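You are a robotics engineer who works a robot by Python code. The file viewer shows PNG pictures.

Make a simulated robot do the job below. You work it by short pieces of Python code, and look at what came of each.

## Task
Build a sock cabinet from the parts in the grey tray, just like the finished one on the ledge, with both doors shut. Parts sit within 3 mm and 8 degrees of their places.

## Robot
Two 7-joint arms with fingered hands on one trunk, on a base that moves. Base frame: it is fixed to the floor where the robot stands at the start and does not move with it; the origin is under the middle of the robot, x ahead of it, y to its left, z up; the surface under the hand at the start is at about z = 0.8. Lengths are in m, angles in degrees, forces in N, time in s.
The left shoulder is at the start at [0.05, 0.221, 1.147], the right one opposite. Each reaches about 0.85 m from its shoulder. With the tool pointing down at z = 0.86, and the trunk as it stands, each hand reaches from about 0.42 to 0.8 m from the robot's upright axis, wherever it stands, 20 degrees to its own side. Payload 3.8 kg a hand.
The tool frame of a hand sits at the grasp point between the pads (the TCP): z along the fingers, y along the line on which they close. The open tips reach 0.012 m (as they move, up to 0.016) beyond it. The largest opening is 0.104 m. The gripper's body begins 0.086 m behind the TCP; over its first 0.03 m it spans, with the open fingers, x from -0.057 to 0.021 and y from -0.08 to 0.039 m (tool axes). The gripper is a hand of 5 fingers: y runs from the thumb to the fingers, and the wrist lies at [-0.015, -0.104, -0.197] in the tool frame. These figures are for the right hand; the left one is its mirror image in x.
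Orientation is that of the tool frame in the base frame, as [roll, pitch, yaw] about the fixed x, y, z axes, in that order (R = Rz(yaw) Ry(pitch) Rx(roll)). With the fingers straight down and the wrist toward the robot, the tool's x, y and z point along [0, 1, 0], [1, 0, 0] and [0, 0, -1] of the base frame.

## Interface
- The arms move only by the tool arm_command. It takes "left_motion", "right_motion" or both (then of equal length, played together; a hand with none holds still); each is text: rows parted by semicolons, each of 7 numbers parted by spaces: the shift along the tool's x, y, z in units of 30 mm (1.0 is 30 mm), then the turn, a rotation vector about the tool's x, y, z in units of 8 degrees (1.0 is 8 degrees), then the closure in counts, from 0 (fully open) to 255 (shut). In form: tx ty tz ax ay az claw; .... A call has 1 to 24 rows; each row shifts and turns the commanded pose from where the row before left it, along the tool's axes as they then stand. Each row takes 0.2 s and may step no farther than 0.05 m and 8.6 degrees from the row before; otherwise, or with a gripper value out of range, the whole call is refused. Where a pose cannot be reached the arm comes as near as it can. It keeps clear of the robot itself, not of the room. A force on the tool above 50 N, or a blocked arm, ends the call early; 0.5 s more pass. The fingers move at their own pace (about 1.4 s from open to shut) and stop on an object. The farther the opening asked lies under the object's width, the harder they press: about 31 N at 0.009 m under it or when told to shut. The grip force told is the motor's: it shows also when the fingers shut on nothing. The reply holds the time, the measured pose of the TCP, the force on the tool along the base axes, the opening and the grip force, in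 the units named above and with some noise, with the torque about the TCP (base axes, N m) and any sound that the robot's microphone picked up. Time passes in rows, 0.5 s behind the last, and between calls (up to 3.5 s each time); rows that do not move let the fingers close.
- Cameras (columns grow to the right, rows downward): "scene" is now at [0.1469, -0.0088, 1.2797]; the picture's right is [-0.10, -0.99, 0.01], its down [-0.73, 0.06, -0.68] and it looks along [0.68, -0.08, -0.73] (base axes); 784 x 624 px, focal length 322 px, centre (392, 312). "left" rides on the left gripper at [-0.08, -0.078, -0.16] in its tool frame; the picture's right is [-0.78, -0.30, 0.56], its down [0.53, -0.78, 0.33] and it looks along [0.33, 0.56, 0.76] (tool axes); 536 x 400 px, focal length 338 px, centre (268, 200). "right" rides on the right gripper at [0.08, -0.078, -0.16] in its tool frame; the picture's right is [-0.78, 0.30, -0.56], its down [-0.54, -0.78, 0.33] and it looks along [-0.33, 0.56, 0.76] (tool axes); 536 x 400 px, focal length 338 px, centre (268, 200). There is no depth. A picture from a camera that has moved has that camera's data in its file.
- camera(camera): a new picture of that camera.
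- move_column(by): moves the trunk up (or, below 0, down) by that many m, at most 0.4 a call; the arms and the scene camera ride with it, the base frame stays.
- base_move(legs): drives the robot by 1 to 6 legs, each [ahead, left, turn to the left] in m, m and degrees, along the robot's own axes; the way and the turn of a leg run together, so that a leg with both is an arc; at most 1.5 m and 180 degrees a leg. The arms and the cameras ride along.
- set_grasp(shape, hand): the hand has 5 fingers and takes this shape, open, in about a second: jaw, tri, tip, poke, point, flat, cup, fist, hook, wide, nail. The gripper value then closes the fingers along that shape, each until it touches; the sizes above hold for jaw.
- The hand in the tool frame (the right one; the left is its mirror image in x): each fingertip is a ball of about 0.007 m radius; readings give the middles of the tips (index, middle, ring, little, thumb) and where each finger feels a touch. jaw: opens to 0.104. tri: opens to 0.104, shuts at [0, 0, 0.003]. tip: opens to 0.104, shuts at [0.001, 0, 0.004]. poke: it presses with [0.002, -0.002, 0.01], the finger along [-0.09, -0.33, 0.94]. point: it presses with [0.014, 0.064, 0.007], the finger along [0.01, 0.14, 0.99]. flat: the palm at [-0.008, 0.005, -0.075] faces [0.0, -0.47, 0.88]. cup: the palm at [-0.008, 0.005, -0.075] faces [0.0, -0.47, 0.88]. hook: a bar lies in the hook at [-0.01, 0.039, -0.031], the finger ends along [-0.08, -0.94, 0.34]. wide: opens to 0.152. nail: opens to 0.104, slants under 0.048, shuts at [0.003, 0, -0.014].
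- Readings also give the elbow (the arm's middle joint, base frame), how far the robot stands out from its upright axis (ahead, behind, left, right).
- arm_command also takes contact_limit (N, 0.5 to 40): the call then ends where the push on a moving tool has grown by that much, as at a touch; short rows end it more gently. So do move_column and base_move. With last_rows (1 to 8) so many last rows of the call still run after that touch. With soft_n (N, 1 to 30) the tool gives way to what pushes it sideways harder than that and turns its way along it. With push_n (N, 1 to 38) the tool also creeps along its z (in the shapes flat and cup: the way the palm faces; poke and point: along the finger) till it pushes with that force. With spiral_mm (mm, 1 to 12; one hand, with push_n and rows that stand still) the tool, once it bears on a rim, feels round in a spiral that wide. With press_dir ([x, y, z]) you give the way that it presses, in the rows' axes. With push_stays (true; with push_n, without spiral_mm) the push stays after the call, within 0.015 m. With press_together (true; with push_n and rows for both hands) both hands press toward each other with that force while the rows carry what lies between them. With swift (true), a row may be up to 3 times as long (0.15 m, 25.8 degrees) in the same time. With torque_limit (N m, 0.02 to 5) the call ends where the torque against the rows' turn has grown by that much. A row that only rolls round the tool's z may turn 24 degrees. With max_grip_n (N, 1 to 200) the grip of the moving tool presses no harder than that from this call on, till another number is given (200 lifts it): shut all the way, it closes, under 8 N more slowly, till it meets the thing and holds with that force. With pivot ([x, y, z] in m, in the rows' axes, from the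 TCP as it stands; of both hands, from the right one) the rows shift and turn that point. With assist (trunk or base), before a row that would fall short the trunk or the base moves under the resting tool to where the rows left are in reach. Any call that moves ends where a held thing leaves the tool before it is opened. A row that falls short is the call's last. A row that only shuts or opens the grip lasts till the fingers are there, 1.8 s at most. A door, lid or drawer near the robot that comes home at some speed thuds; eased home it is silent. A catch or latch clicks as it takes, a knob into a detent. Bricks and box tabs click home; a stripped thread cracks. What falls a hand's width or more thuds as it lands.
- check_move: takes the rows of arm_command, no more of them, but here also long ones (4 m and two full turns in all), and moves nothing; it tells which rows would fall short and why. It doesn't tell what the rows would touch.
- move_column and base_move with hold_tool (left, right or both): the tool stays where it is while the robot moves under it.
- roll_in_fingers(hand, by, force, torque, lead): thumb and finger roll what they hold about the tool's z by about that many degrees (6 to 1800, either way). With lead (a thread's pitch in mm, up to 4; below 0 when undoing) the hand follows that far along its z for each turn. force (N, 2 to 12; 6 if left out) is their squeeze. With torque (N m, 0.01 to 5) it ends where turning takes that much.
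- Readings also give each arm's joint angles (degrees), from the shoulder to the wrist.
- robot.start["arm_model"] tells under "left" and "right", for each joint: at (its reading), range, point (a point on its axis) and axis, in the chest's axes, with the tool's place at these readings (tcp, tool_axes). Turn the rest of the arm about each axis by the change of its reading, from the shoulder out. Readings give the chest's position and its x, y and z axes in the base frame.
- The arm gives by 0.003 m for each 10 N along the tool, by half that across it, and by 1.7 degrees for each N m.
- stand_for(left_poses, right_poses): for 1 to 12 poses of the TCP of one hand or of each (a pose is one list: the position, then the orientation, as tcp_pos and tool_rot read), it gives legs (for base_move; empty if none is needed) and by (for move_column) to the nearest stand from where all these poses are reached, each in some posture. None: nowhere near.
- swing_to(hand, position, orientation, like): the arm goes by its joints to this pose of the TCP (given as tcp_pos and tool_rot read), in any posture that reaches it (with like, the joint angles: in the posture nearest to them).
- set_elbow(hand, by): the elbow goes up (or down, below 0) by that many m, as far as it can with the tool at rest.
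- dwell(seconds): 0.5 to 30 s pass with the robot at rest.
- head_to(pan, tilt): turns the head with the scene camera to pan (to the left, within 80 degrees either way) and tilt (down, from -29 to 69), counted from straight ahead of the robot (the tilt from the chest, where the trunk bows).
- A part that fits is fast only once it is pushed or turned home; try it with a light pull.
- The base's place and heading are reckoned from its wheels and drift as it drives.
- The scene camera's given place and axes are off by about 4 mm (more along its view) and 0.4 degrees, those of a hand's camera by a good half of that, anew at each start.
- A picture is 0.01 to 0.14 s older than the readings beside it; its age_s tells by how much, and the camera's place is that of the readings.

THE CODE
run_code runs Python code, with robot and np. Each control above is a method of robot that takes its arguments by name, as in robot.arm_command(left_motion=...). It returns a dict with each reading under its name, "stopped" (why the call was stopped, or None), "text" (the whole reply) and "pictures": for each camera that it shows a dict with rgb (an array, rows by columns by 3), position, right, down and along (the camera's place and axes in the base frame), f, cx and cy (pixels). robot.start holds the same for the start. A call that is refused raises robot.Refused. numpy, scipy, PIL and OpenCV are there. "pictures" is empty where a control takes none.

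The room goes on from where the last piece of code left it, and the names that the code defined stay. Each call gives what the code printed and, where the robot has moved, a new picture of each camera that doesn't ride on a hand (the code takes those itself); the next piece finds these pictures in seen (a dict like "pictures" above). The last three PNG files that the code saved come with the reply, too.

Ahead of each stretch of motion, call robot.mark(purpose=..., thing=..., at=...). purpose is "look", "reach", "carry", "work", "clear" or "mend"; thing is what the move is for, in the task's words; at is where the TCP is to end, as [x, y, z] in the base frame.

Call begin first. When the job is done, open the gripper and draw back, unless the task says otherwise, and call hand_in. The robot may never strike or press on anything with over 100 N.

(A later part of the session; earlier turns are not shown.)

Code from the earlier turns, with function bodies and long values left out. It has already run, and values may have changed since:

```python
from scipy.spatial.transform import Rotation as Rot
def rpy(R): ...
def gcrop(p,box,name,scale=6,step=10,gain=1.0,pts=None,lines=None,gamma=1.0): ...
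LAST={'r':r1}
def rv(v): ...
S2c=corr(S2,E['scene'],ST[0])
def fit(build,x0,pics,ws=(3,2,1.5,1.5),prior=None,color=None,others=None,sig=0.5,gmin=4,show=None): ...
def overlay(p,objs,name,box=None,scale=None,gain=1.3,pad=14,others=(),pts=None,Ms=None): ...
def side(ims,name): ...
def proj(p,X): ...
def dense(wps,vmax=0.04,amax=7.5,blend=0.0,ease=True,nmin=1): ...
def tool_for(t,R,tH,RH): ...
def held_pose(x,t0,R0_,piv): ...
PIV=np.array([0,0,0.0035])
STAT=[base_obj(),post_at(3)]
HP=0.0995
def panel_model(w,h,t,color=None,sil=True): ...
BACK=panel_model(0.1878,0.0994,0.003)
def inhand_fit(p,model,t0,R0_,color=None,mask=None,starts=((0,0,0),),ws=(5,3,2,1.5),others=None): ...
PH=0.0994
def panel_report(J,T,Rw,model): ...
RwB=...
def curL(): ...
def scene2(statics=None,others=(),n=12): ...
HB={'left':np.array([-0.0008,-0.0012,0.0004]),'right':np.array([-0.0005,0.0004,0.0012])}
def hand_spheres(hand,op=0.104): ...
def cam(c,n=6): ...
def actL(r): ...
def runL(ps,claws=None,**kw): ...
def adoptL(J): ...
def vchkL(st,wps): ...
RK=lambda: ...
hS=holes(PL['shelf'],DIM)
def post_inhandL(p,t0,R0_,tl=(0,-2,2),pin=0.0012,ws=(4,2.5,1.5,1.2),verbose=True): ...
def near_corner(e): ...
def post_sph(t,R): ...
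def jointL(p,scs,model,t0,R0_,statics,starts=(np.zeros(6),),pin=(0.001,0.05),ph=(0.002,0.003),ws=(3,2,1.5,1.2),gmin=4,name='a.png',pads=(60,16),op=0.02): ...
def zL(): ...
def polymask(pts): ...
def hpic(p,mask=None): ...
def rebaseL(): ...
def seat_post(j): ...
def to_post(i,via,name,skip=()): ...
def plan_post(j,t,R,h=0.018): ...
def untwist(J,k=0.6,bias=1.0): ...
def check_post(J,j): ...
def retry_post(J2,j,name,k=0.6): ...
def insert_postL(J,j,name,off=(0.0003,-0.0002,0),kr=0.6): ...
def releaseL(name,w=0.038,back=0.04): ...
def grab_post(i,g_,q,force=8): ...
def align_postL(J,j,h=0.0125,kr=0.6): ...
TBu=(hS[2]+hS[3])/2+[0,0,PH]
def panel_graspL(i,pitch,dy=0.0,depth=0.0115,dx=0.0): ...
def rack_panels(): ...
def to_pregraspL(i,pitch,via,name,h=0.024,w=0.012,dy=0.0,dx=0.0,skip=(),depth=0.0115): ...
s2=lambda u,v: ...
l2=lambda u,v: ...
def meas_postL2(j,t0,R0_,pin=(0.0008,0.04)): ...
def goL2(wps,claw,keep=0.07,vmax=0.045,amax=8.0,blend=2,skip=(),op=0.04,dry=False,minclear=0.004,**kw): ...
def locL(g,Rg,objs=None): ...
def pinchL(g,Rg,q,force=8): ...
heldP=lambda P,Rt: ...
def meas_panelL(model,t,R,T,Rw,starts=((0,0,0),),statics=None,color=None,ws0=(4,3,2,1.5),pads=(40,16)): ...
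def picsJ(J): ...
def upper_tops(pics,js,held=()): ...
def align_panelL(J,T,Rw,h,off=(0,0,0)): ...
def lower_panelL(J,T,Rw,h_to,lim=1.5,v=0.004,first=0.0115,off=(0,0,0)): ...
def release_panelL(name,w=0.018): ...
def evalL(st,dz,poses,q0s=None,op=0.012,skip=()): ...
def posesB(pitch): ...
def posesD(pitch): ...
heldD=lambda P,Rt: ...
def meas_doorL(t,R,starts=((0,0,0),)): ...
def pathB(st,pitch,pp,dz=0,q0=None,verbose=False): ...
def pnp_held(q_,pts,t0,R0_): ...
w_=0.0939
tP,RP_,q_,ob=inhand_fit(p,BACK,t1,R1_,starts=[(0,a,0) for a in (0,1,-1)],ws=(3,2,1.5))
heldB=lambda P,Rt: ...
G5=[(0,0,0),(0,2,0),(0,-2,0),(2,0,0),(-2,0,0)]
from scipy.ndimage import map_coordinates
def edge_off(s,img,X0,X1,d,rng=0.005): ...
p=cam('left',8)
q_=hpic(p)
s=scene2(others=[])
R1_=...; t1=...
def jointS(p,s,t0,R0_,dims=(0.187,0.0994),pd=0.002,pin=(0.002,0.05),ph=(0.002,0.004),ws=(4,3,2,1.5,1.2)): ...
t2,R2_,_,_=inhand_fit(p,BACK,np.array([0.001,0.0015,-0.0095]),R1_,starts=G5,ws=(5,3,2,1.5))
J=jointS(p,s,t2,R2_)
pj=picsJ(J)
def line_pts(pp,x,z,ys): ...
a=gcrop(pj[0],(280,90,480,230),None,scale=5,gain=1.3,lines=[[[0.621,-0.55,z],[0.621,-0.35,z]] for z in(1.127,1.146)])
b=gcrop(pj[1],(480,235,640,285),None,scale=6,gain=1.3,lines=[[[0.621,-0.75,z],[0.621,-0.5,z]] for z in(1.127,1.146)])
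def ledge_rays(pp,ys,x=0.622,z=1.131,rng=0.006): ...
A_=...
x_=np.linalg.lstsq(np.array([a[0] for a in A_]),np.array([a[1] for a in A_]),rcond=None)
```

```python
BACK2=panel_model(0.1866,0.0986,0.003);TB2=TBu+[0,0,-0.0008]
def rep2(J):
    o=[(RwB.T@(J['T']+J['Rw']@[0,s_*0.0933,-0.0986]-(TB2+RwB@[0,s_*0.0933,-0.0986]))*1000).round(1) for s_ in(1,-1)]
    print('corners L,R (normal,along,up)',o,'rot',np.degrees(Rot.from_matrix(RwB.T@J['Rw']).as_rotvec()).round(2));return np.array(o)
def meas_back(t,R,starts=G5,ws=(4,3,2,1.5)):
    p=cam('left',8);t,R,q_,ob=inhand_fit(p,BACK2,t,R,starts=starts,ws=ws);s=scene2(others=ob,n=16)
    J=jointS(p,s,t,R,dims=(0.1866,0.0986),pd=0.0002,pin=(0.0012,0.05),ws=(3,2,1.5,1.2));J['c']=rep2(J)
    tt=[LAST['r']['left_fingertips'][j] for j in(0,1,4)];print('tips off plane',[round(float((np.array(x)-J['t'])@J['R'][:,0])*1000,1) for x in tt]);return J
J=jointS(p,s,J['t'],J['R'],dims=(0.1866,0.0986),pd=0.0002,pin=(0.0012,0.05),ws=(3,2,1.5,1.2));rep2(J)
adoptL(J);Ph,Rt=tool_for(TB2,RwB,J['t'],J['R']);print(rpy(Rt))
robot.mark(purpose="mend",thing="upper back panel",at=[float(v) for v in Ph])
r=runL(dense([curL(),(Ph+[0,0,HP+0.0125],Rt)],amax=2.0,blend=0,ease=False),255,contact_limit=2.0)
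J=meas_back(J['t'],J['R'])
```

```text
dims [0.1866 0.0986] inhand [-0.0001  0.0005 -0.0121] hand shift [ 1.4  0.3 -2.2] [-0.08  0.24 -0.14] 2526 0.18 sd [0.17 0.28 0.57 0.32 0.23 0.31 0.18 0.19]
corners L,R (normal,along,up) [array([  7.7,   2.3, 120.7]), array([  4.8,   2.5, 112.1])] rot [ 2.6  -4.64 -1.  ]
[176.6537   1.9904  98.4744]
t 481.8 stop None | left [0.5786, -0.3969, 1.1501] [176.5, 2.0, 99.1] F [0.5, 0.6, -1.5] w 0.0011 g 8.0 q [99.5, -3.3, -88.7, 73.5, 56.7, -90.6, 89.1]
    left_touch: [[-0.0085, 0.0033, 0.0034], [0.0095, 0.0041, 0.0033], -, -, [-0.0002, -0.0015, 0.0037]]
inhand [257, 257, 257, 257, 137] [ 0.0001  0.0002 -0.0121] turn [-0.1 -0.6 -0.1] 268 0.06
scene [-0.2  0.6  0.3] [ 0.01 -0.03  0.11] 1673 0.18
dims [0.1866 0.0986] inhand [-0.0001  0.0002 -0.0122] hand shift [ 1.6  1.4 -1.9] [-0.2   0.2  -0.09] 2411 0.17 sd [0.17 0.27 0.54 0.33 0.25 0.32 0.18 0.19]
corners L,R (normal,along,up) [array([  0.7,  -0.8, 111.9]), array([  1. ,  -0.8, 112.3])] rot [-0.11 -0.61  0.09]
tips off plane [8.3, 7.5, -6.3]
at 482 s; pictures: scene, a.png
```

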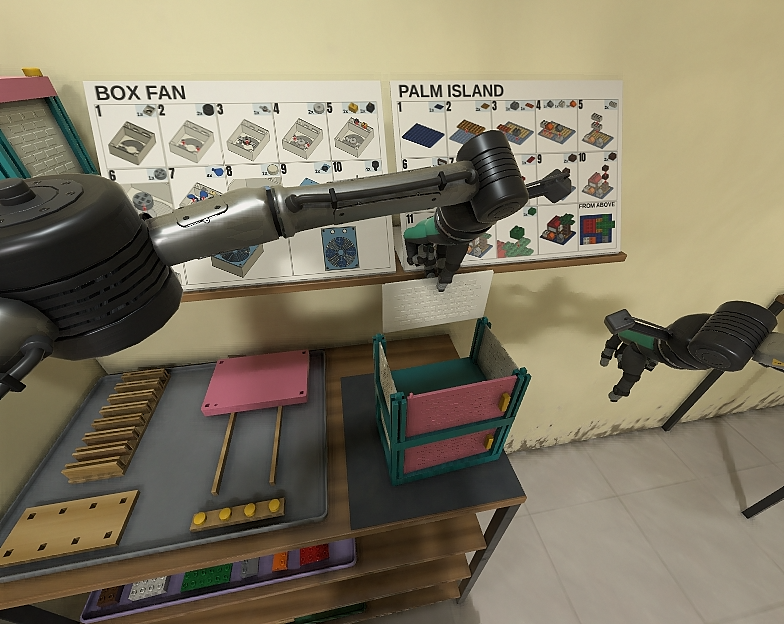

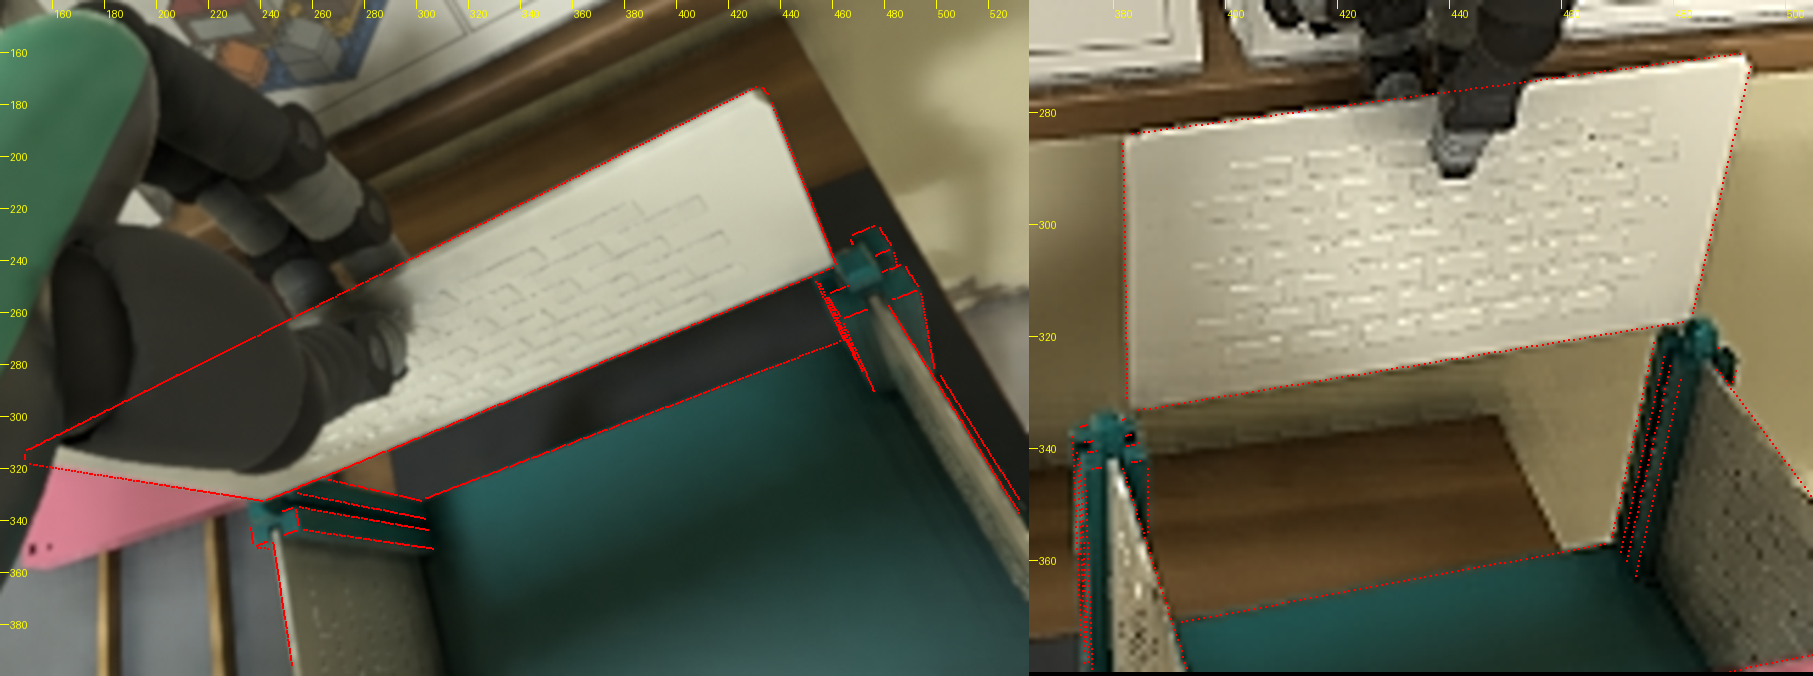

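```python
def back_pose(J,h,off=(0,0,0),swing=None):
    sw=Rot.from_matrix(RwB.T@J['Rw']).as_rotvec()[1] if swing is None else np.radians(swing)
    Rw=RwB@rv([0,sw,0]);bot=TB2+RwB@(np.array(off,float)+[0,0,-0.0986+h]);return tool_for(bot+Rw@[0,0,0.0986],Rw,J['t'],J['R'])
adoptL(J)
r=runL([back_pose(J,HP+h_,off=(-0.0003,0.0002,0)) for h_ in (0.0118,0.0075,0.003)],255,contact_limit=1.5)
J=meas_back(J['t'],J['R'])
pj=picsJ(J);cs=np.array([J['T']+J['Rw']@[a*0.0015,s_*0.0933,-0.0986] for s_ in(1,-1) for a in(-1,1)])
gm=np.array([hS[j]+[0,0,HP]+RwB@[a*0.00235,sg*b,0] for j,sg in((2,-1),(3,1)) for a in(-1,1) for b in(0.0045,0.0098)])
def zoom(pp,X,n,sc,gain,pts):
    u,v=proj(pp,X)[0];return gcrop(pp,(int(u-n),int(v-n),int(u+n),int(v+n)),None,scale=sc,gain=gain,pts=pts,gamma=0.75)
side([zoom(pj[0],cs[0],20,12,1.3,np.r_[cs,gm]),zoom(pj[0],cs[2],20,12,1.3,np.r_[cs,gm]),zoom(pj[1],cs[0],12,20,1.2,np.r_[cs,gm]),zoom(pj[1],cs[2],12,20,1.2,np.r_[cs,gm])],'b.png')
```

```text
t 482.9 stop None | left [0.5792, -0.3956, 1.1406] [176.5, 2.0, 99.1] F [0.6, -0.3, -0.3] w 0.0012 g 7.8 q [99.7, -3.1, -90.1, 74.3, 57.2, -89.8, 90.3]
    left_touch: [[-0.0077, 0.0037, 0.0025], [0.0085, 0.0038, 0.0033], -, -, [0.0001, -0.0015, 0.0032]]
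inhand [255, 255, 255, 255, 254] [-0.      0.0002 -0.0123] turn [-0.  -0.   0.2] 269 0.08
scene [-0.2  0.7  0.3] [ 0.01 -0.03  0.1 ] 1675 0.19
dims [0.1866 0.0986] inhand [-0.0001  0.0002 -0.0122] hand shift [ 0.3  0.4 -1.4] [-0.19  0.14 -0.01] 2391 0.17 sd [0.17 0.28 0.56 0.33 0.23 0.3  0.18 0.2 ]
corners L,R (normal,along,up) [array([ -0.6,  -0.2, 102.5]), array([  0.3,  -0.1, 103.1])] rot [-0.17 -0.67  0.29]
tips off plane [8.0, 7.4, -6.4]
at 483 s; pictures: scene, a.png, b.png
```

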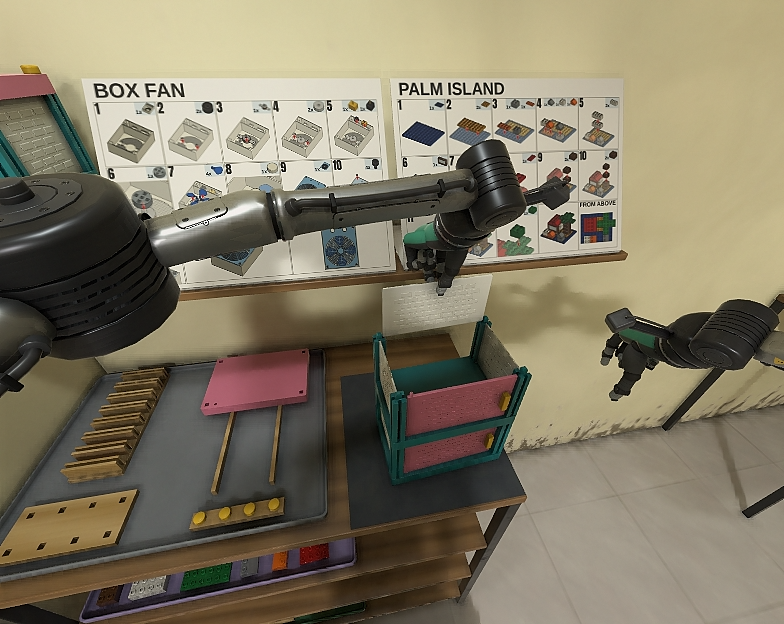

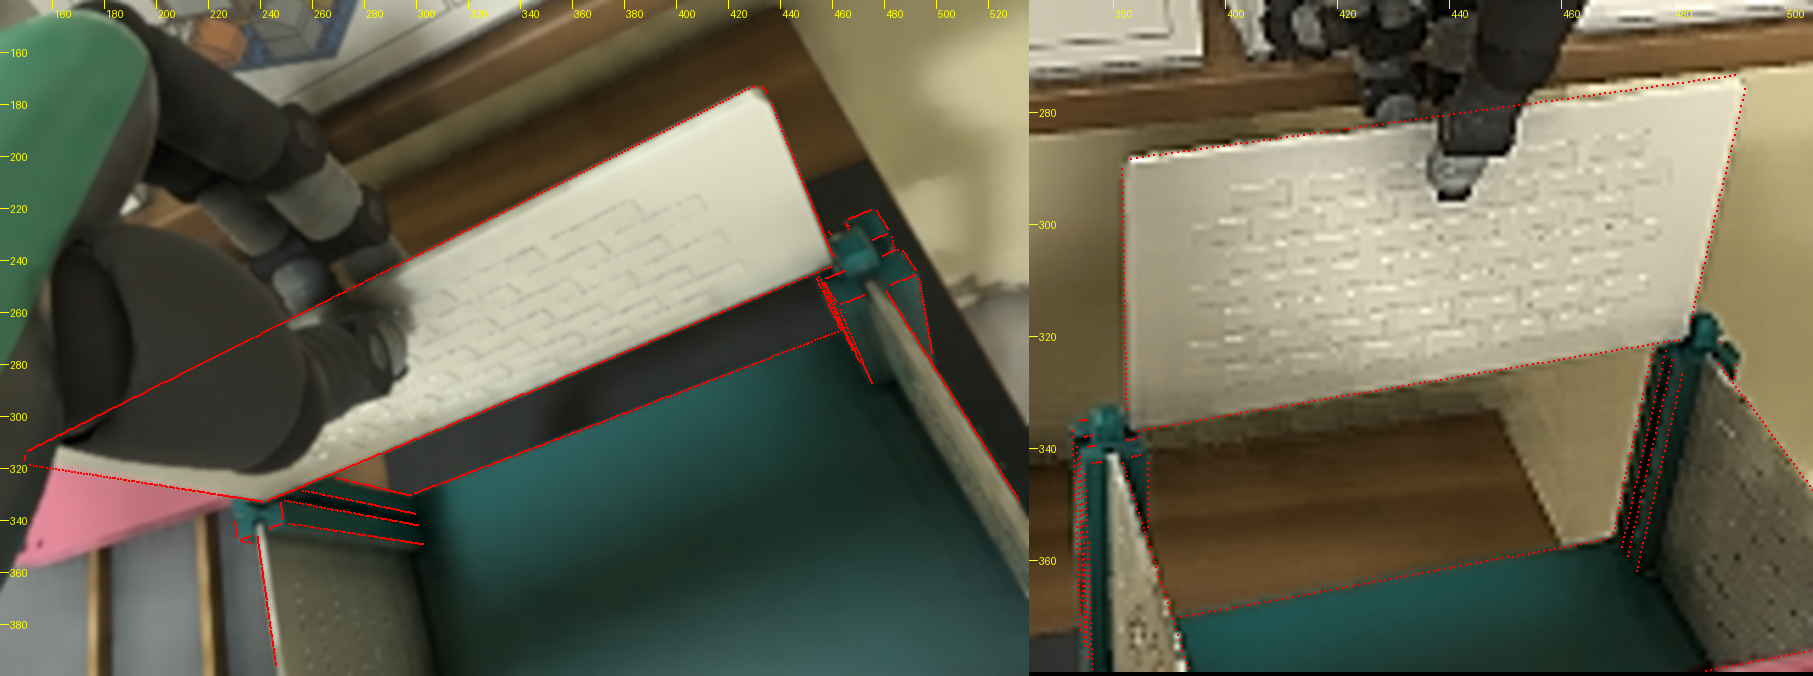

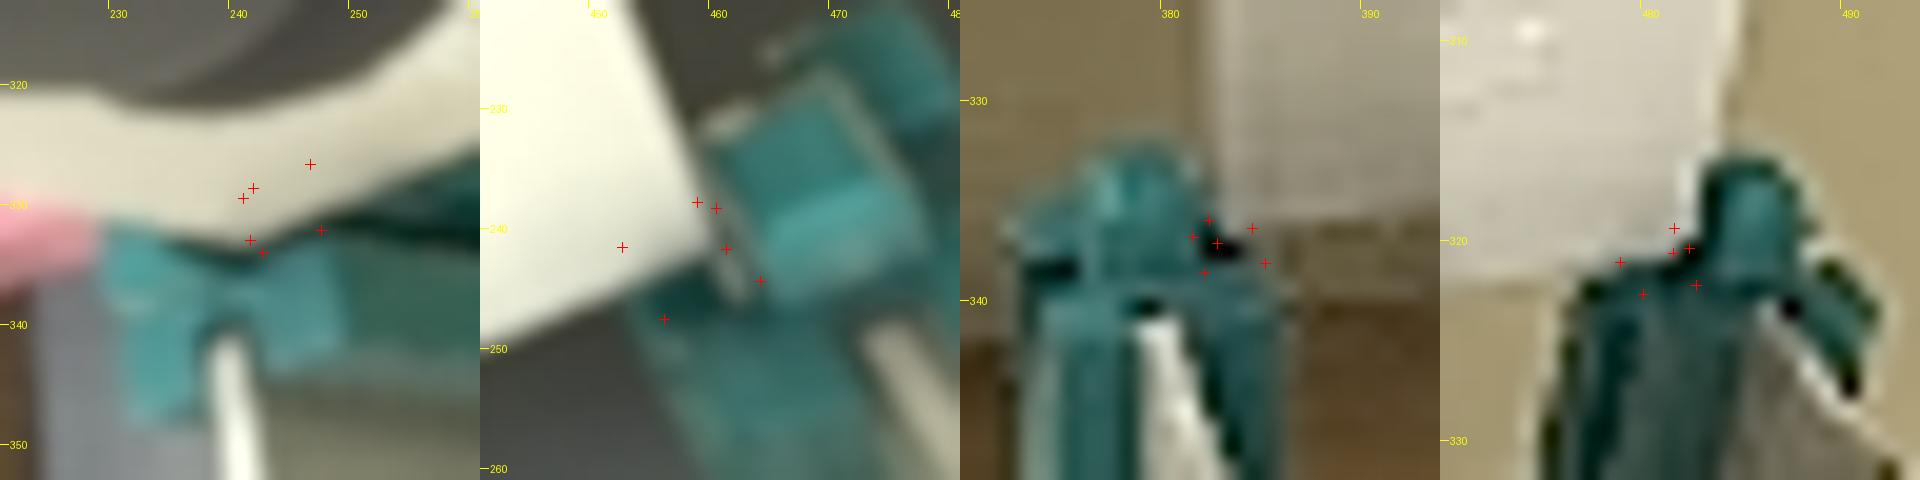

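```python
adoptL(J);Rprev=J['R'].copy()
r=runL([back_pose(J,HP+h_,off=(-0.0001,0.0002,0)) for h_ in (0.0022,0.0,-0.0025,-0.005)],255,contact_limit=1.2)
J=meas_back(J['t'],J['R'],starts=G5+[(4,0,0),(-4,0,0)]);print('turned in fingers',np.degrees(Rot.from_matrix(Rprev.T@J['R']).as_rotvec()).round(2))
```

```text
t 484.0 stop stopped in row 3 (left hand): the force on the tool changed by as much as was asked; the commanded pose now lies on the row's line, as far along as the tool got | left [0.5785, -0.3953, 1.1398] [176.5, 1.8, 98.5] F [-0.6, 0.5, -0.4] w 0.0018 g 7.6 q [99.6, -2.7, -90.1, 74.8, 57.1, -89.6, 90.0]
    left_touch: [[-0.0081, 0.004, 0.003], [0.0088, 0.004, 0.0023], -, -, [0.0, -0.0013, 0.0031]]
inhand [274, 273, 273, 273, 273, 272, 98] [-0.0001  0.0002 -0.0127] turn [-0.2  0.2  2.2] 291 0.1
scene [-0.1  0.6  0.2] [ 0.02 -0.03  0.11] 1694 0.18
dims [0.1865 0.0986] inhand [-0.0001  0.0003 -0.0124] hand shift [ 0.5  0.3 -1.7] [-0.3   0.15 -0.05] 2435 0.18 sd [0.18 0.28 0.55 0.35 0.24 0.3  0.19 0.19]
corners L,R (normal,along,up) [array([ -4. ,  -0.2, 101.4]), array([  2.4,  -0.1, 102.9])] rot [-0.43 -0.46  1.95]
tips off plane [7.7, 7.8, -6.4]
turned in fingers [-0.22  0.2   2.2 ]
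at 484 s; pictures: scene, a.png
```

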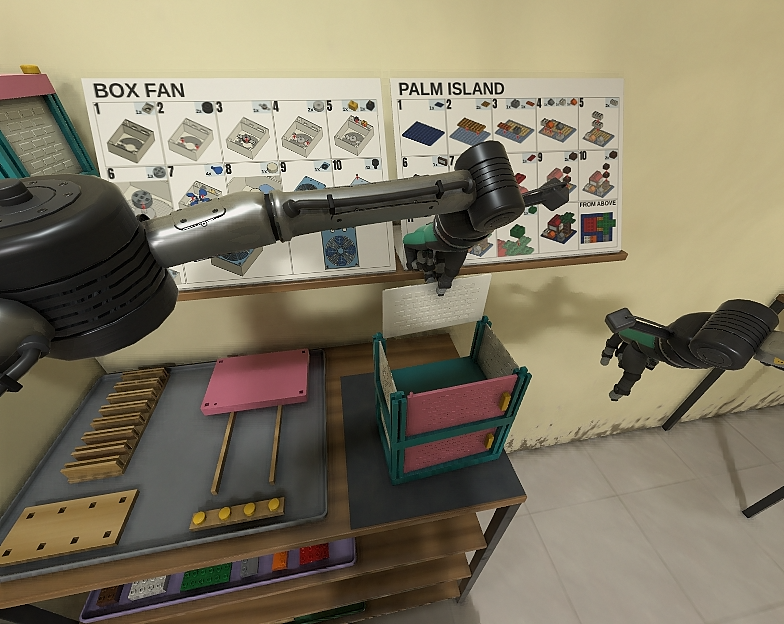

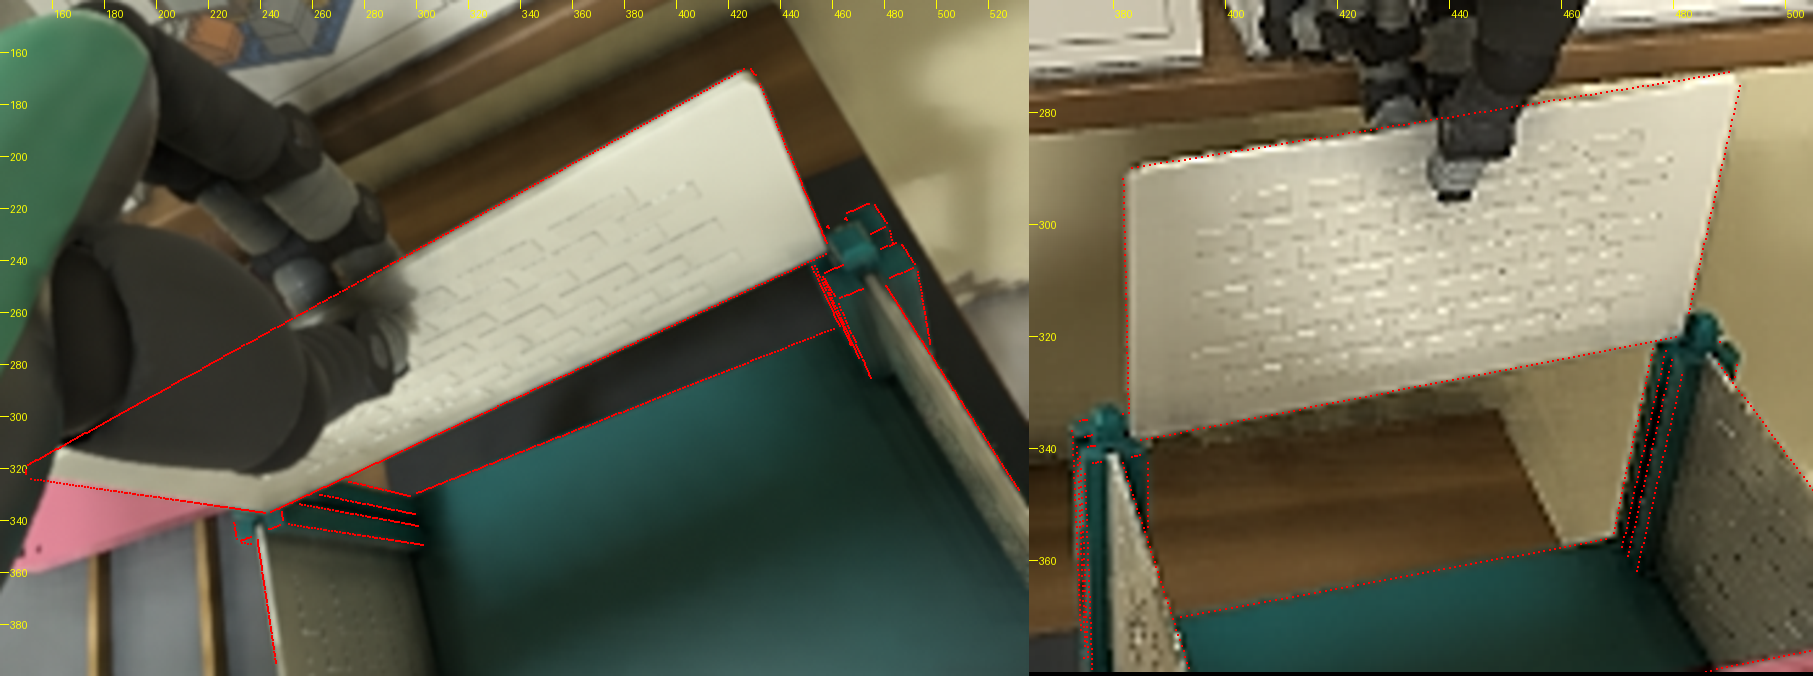

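```python
adoptL(J);Rprev=J['R'].copy()
r=runL([back_pose(J,HP+0.0025,off=(0.0,0.0002,0))]*2,255)
J=meas_back(J['t'],J['R']);print('turned in fingers',np.degrees(Rot.from_matrix(Rprev.T@J['R']).as_rotvec()).round(2))
for k in range(3):
    p=cam('left',4);t_,R_,_,_=inhand_fit(p,BACK2,J['t'],J['R'],ws=(3,2,1.5))
```

```text
t 484.9 stop None | left [0.58, -0.3949, 1.1404] [176.8, 1.4, 96.6] F [0.6, -0.3, -0.7] w 0.0018 g 8.2 q [99.5, -2.4, -89.9, 74.7, 57.4, -88.7, 87.8]
    left_touch: [[-0.0087, 0.0023, 0.003], [0.0093, 0.0045, 0.0032], -, -, [0.0003, -0.0002, 0.0036]]
inhand [272, 272, 272, 272, 272] [ 0.0003  0.     -0.0129] turn [-0.9 -0.6  0.3] 288 0.09
scene [-0.2  0.7  0.3] [ 0.02 -0.03  0.1 ] 1670 0.19
dims [0.1866 0.0986] inhand [ 0.0002  0.0003 -0.0124] hand shift [ 0.4  0.9 -2.3] [-0.25  0.08 -0.06] 2408 0.17 sd [0.17 0.29 0.55 0.32 0.24 0.29 0.18 0.2 ]
corners L,R (normal,along,up) [array([ -0.2,   0.2, 100.5]), array([  1.4,   0.2, 102.9])] rot [-0.71 -0.65  0.5 ]
tips off plane [7.5, 7.7, -6.6]
turned in fingers [-0.88 -0.56  0.32]
inhand [272] [ 0.0003  0.0001 -0.0128] turn [-0.  -0.1 -0. ] 288 0.1
inhand [272] [ 0.0003  0.0001 -0.0128] turn [-0.  -0.1 -0. ] 288 0.1
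inhand [272] [ 0.0003  0.0001 -0.0128] turn [-0.  -0.1 -0. ] 288 0.09
at 485 s; pictures: scene, a.png
```

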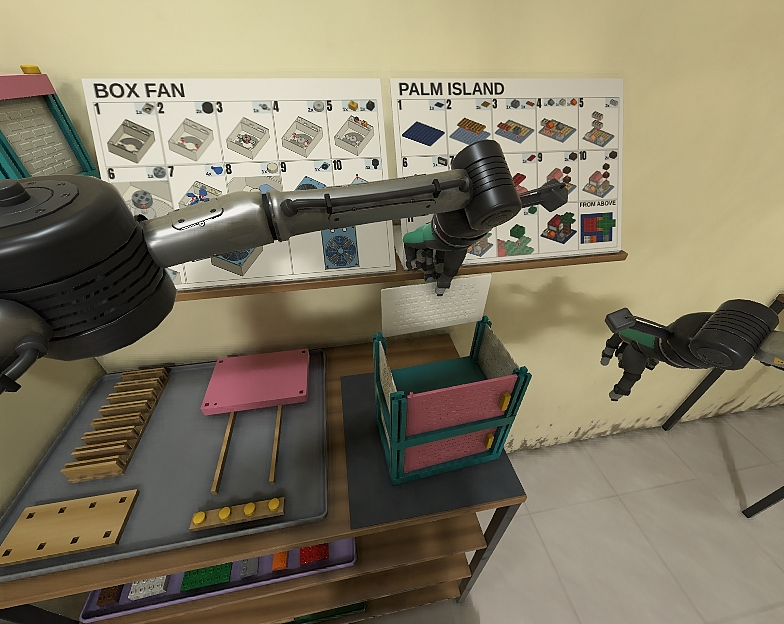

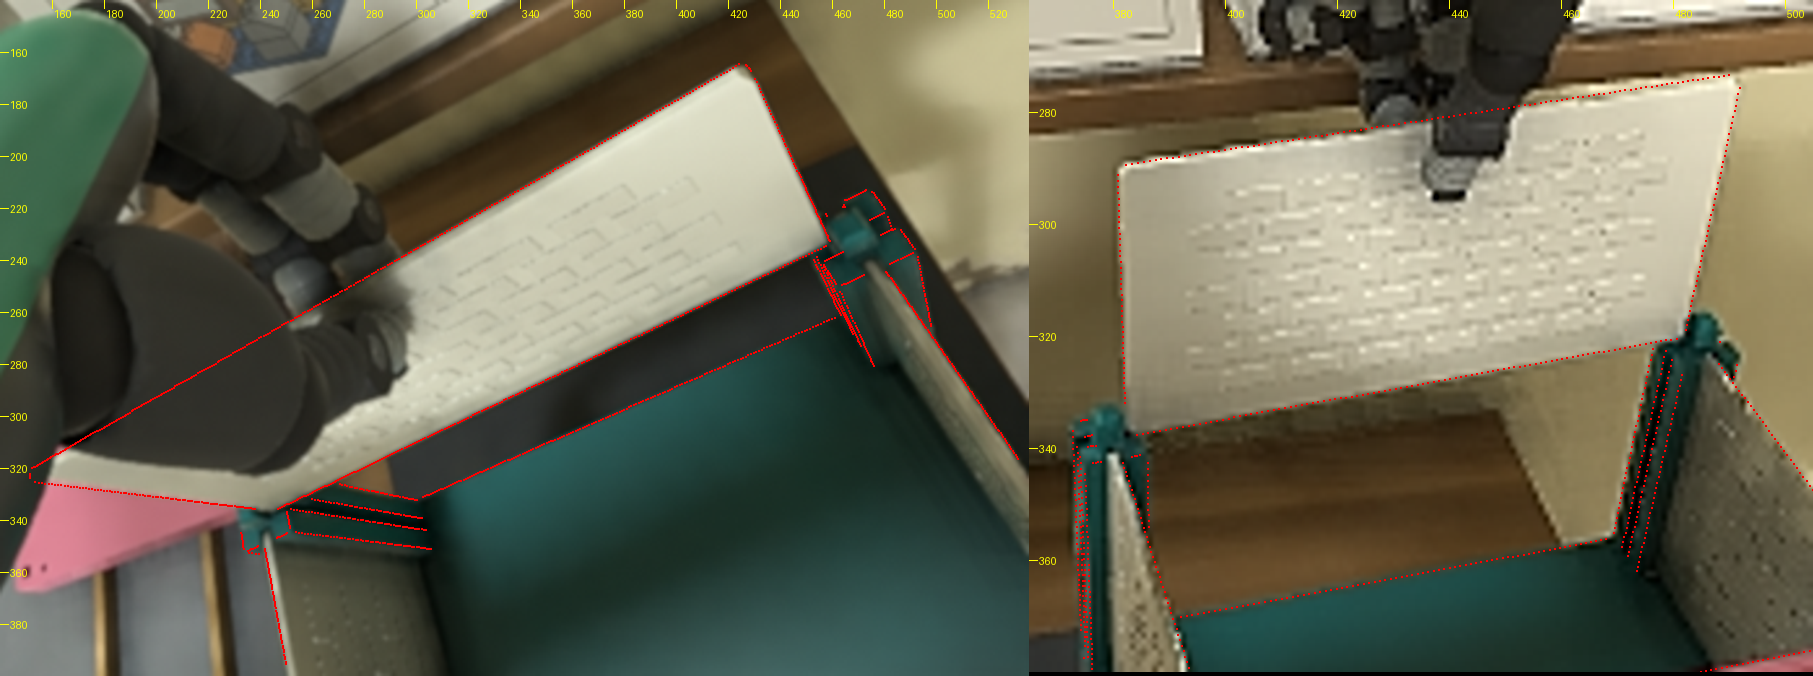

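```python
def back_pose2(J,h,off=(0,0,0)):
    rvv=Rot.from_matrix(RwB.T@J['Rw']).as_rotvec();Rw=RwB@rv([rvv[0],rvv[1],0]);bot=TB2+RwB@(np.array(off,float)+[0,0,-0.0986+h]);return tool_for(bot+Rw@[0,0,0.0986],Rw,J['t'],J['R'])
adoptL(J);Rprev=J['R'].copy()
r=runL([back_pose2(J,HP+h_,off=(-0.0002,0.0002,0)) for h_ in (0.002,-0.001,-0.005)],255,contact_limit=2.0)
J=meas_back(J['t'],J['R'],starts=G5+[(4,0,0),(-4,0,0)]);print('turned in fingers',np.degrees(Rot.from_matrix(Rprev.T@J['R']).as_rotvec()).round(2))
```

```text
t 486.0 stop None | left [0.5797, -0.3951, 1.1318] [176.3, 1.4, 96.2] F [0.2, 0.0, -1.1] w 0.0018 g 8.1 q [98.8, -2.0, -90.5, 75.6, 56.4, -88.1, 88.4]
    left_touch: [[-0.0089, 0.0029, 0.0026], [0.0095, 0.0038, 0.0032], -, -, [-0.0001, -0.0002, 0.0036]]
inhand [266, 265, 265, 265, 265, 265, 162] [-0.0003  0.0005 -0.0125] turn [ 1.1  0.8 -1. ] 282 0.08
scene [-0.1  0.7  0.3] [ 0.02 -0.03  0.11] 1664 0.19
dims [0.1866 0.0986] inhand [-0.0004  0.0006 -0.0124] hand shift [-0.1  1.1 -0.6] [-0.17 -0.16  0.08] 2369 0.19 sd [0.18 0.29 0.56 0.34 0.23 0.29 0.19 0.2 ]
corners L,R (normal,along,up) [array([ 0.6,  1. , 95.1]), array([-1.8,  1.1, 93.8])] rot [ 0.37 -0.52 -0.74]
tips off plane [7.6, 8.6, -6.7]
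turned in fingers [ 1.15  0.79 -0.95]
at 486 s; pictures: scene, a.png
```

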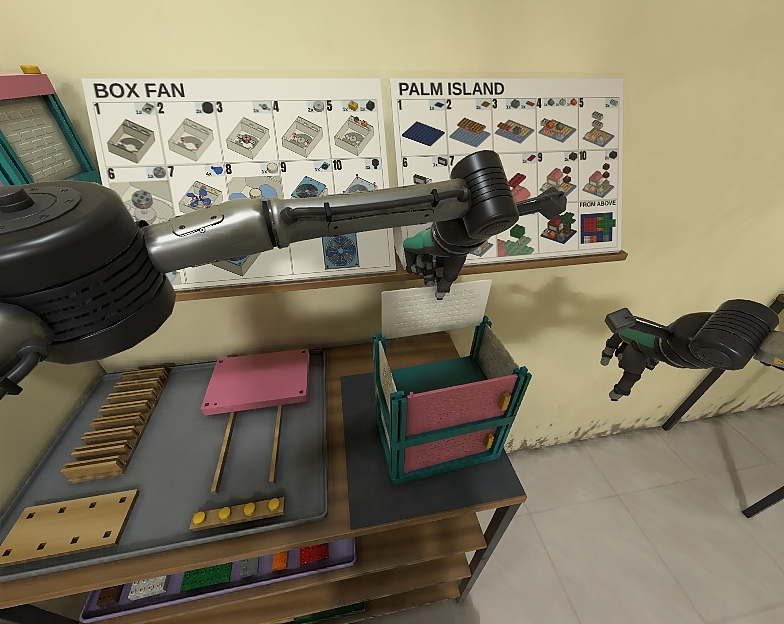

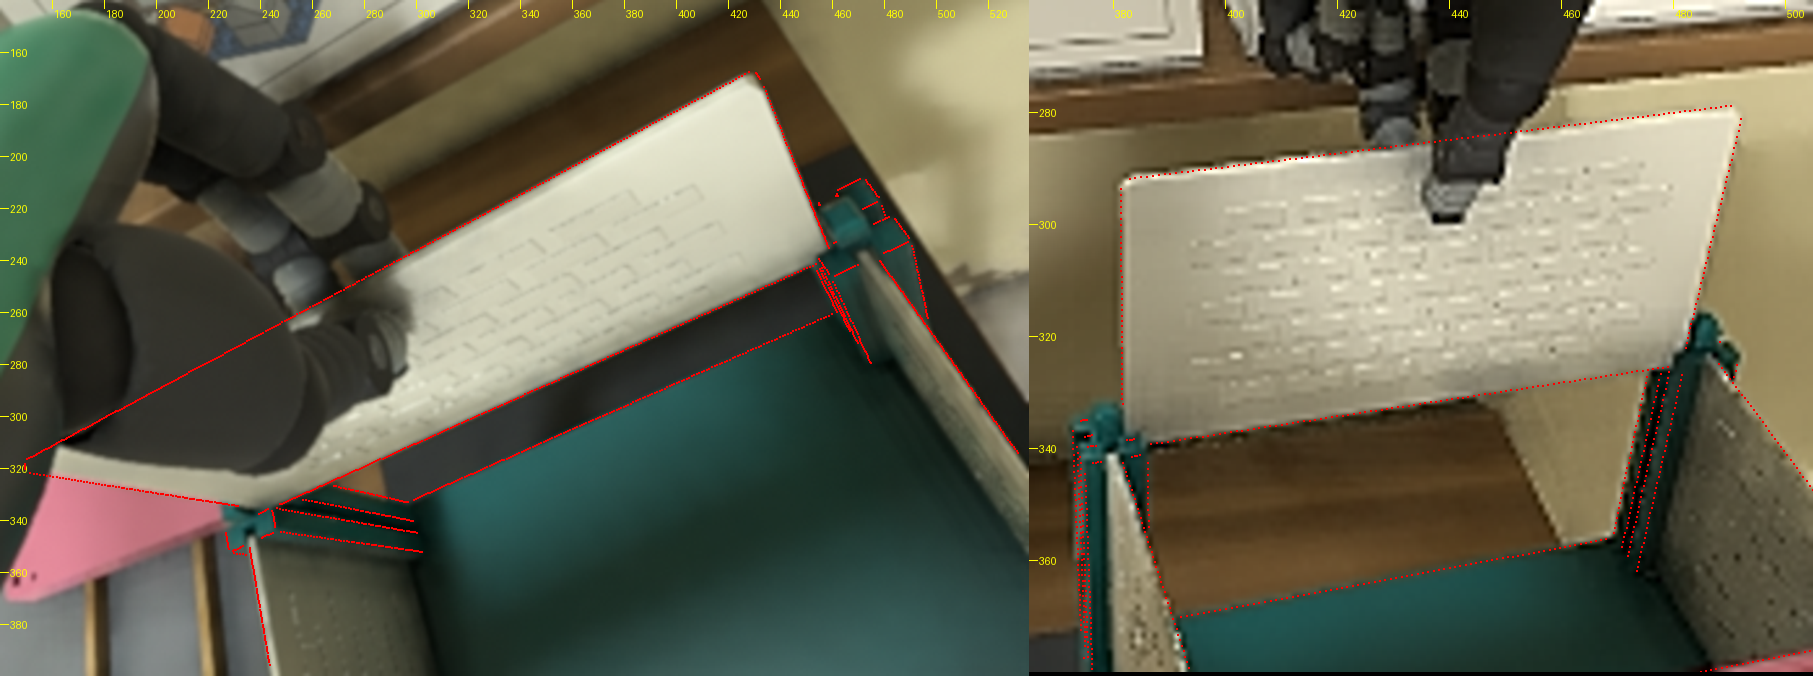

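```python
adoptL(J);Rprev=J['R'].copy();P,R=curL()
robot.mark(purpose="carry",thing="upper back panel",at=[float(v) for v in P-[0,0,0.0945]])
Rn_=rv(RwB@np.radians([-0.15,0.2,0.35]))@R
Pn_=TB2+RwB@[-0.0004,0.0003,0]-Rn_@J['t'];print(P-Pn_)
h0=P[2]-Pn_[2];z0=zL()
r=runL(dense([curL(),(Pn_+[0,0,h0-0.012],Rn_,0.004),(Pn_+[0,0,0.045],Rn_,0.005)],blend=0,ease=False),255,contact_limit=2.5);print(round((h0+zL()-z0)*1000,1))
J=meas_back(J['t'],J['R']);print('turned in fingers',np.degrees(Rot.from_matrix(Rprev.T@J['R']).as_rotvec()).round(2))
```

```text
[-0.0011  0.0001  0.0945]
t 488.5 stop None | left [0.5804, -0.3959, 1.0824] [176.9, 1.3, 96.3] F [0.2, -0.9, -0.8] w 0.0018 g 8.5 q [94.1, -2.0, -93.3, 75.7, 52.8, -85.3, 90.7]
    left_touch: [[-0.0095, 0.0037, 0.0023], [0.0095, 0.0042, 0.0024], -, -, [0.0002, 0.0001, 0.0029]]
46.3
inhand [242, 242, 242, 242, 223] [-0.      0.0006 -0.0119] turn [-0.8  0.1  0.2] 261 0.09
scene [-0.1  0.7  0.4] [ 0.02 -0.02  0.1 ] 1653 0.19
dims [0.1866 0.0986] inhand [-0.0004  0.0009 -0.0116] hand shift [-0.5  0.8 -0.8] [-0.16 -0.07  0.17] 2281 0.18 sd [0.19 0.31 0.6  0.25 0.13 0.27 0.19 0.2 ]
corners L,R (normal,along,up) [array([-0.1,  1.2, 45.9]), array([-1. ,  1.3, 44.3])] rot [ 0.48  0.24 -0.28]
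tips off plane [7.2, 8.4, -6.9]
turned in fingers [-0.13  0.25  0.49]
at 489 s; pictures: scene, a.png
```

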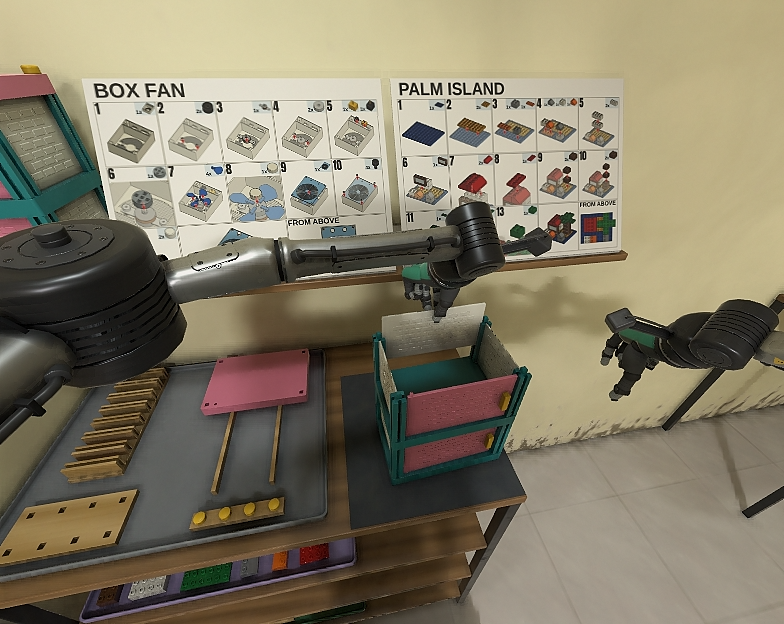

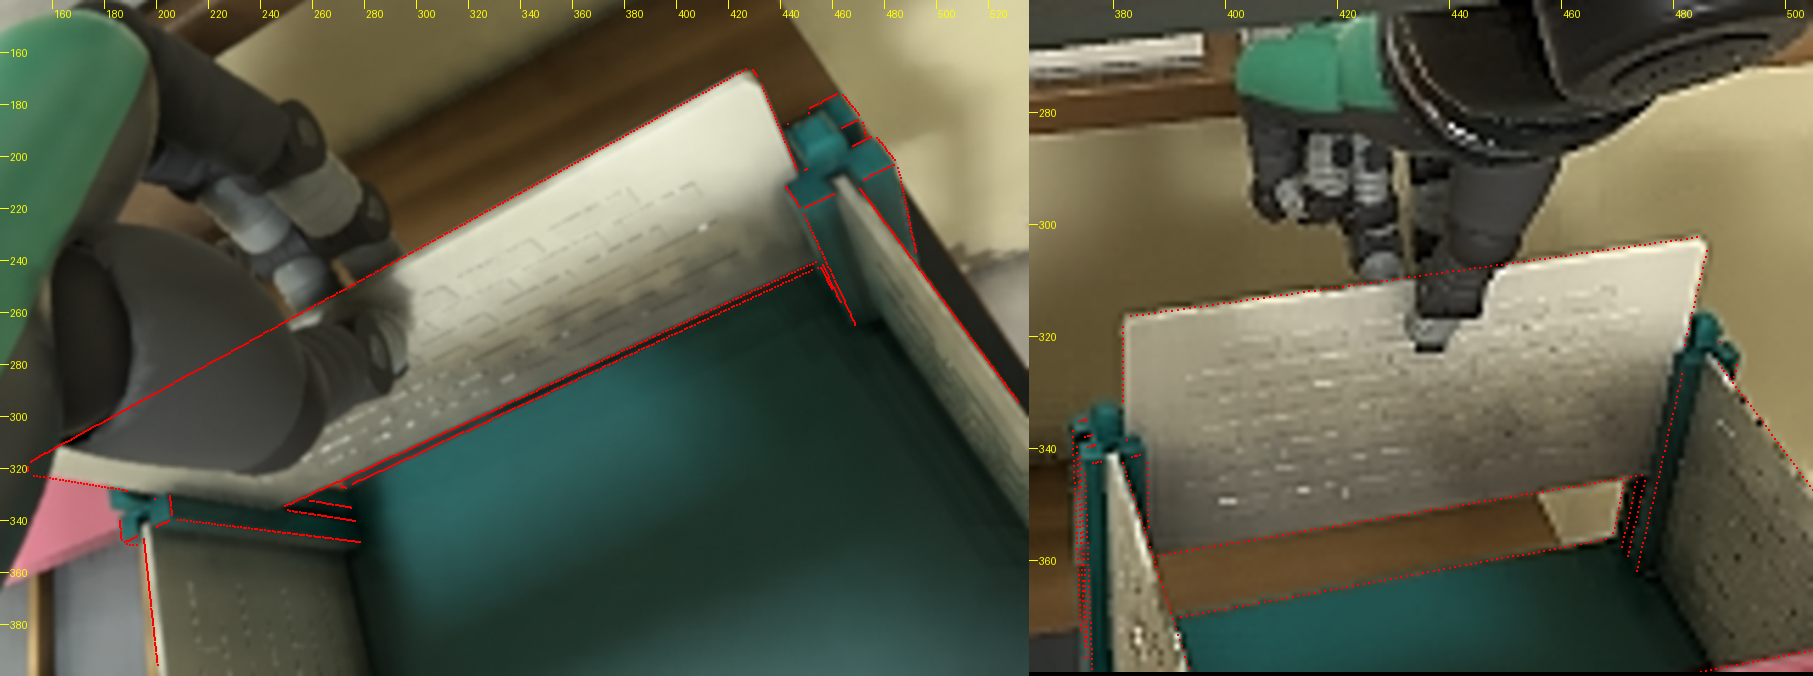

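```python
adoptL(J);P,R=curL();Pn_=TB2+RwB@[-0.0003,0.0003,0]-R@J['t'];h0=P[2]-Pn_[2];z0=zL()
r=runL(dense([curL(),(Pn_+[0,0,h0-0.01],R,0.005),(Pn_+[0,0,-0.004],R,0.005)],blend=0,ease=False),255,contact_limit=3.0);h=h0+zL()-z0;print('above home',round(h*1000,1))
assert h<0.003
q=release_panelL("upper back panel",w=0.012)
s=scene2(others=[(BACK2,TB2,RwB)])
side([overlay(q,[(BACK2,TB2,RwB)],None,box=(130,130,500,400),scale=2.8,gain=1.0,others=STAT),overlay(s,[(BACK2,TB2,RwB)],None,box=(365,290,535,420),scale=5.2,gain=1.4,others=STAT)],'a.png')
```

```text
t 491.2 stop stopped in row 10 (left hand): the force on the tool changed by as much as was asked; the commanded pose now lies on the row's line, as far along as the tool got | left [0.5799, -0.3943, 1.039] [176.9, 1.3, 96.3] F [-1.3, 0.6, 1.8] w 0.0021 g 8.1 q [87.1, -2.2, -92.8, 75.1, 45.9, -84.5, 91.3]
    left_touch: [[-0.0086, 0.0031, 0.0037], [0.0089, 0.0043, 0.0034], -, -, [0.0005, -0.0003, 0.0026]]
above home 2.3
t 492.7 stop None | left [0.5796, -0.3944, 1.0389] [176.9, 1.3, 96.2] F [0.5, 0.3, 0.5] w 0.0107 g 0.1 q [87.1, -2.2, -92.8, 75.1, 45.9, -84.4, 91.2]
    left_mean force: [-0.16, 0.07, 0.05]
left delta [-1.   0.  -0.9] [-0.  0.  0.] 200 0.75
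scene [-0.1  0.7  0.3] [ 0.02 -0.03  0.11] 1532 0.18
at 493 s; pictures: scene, a.png
```

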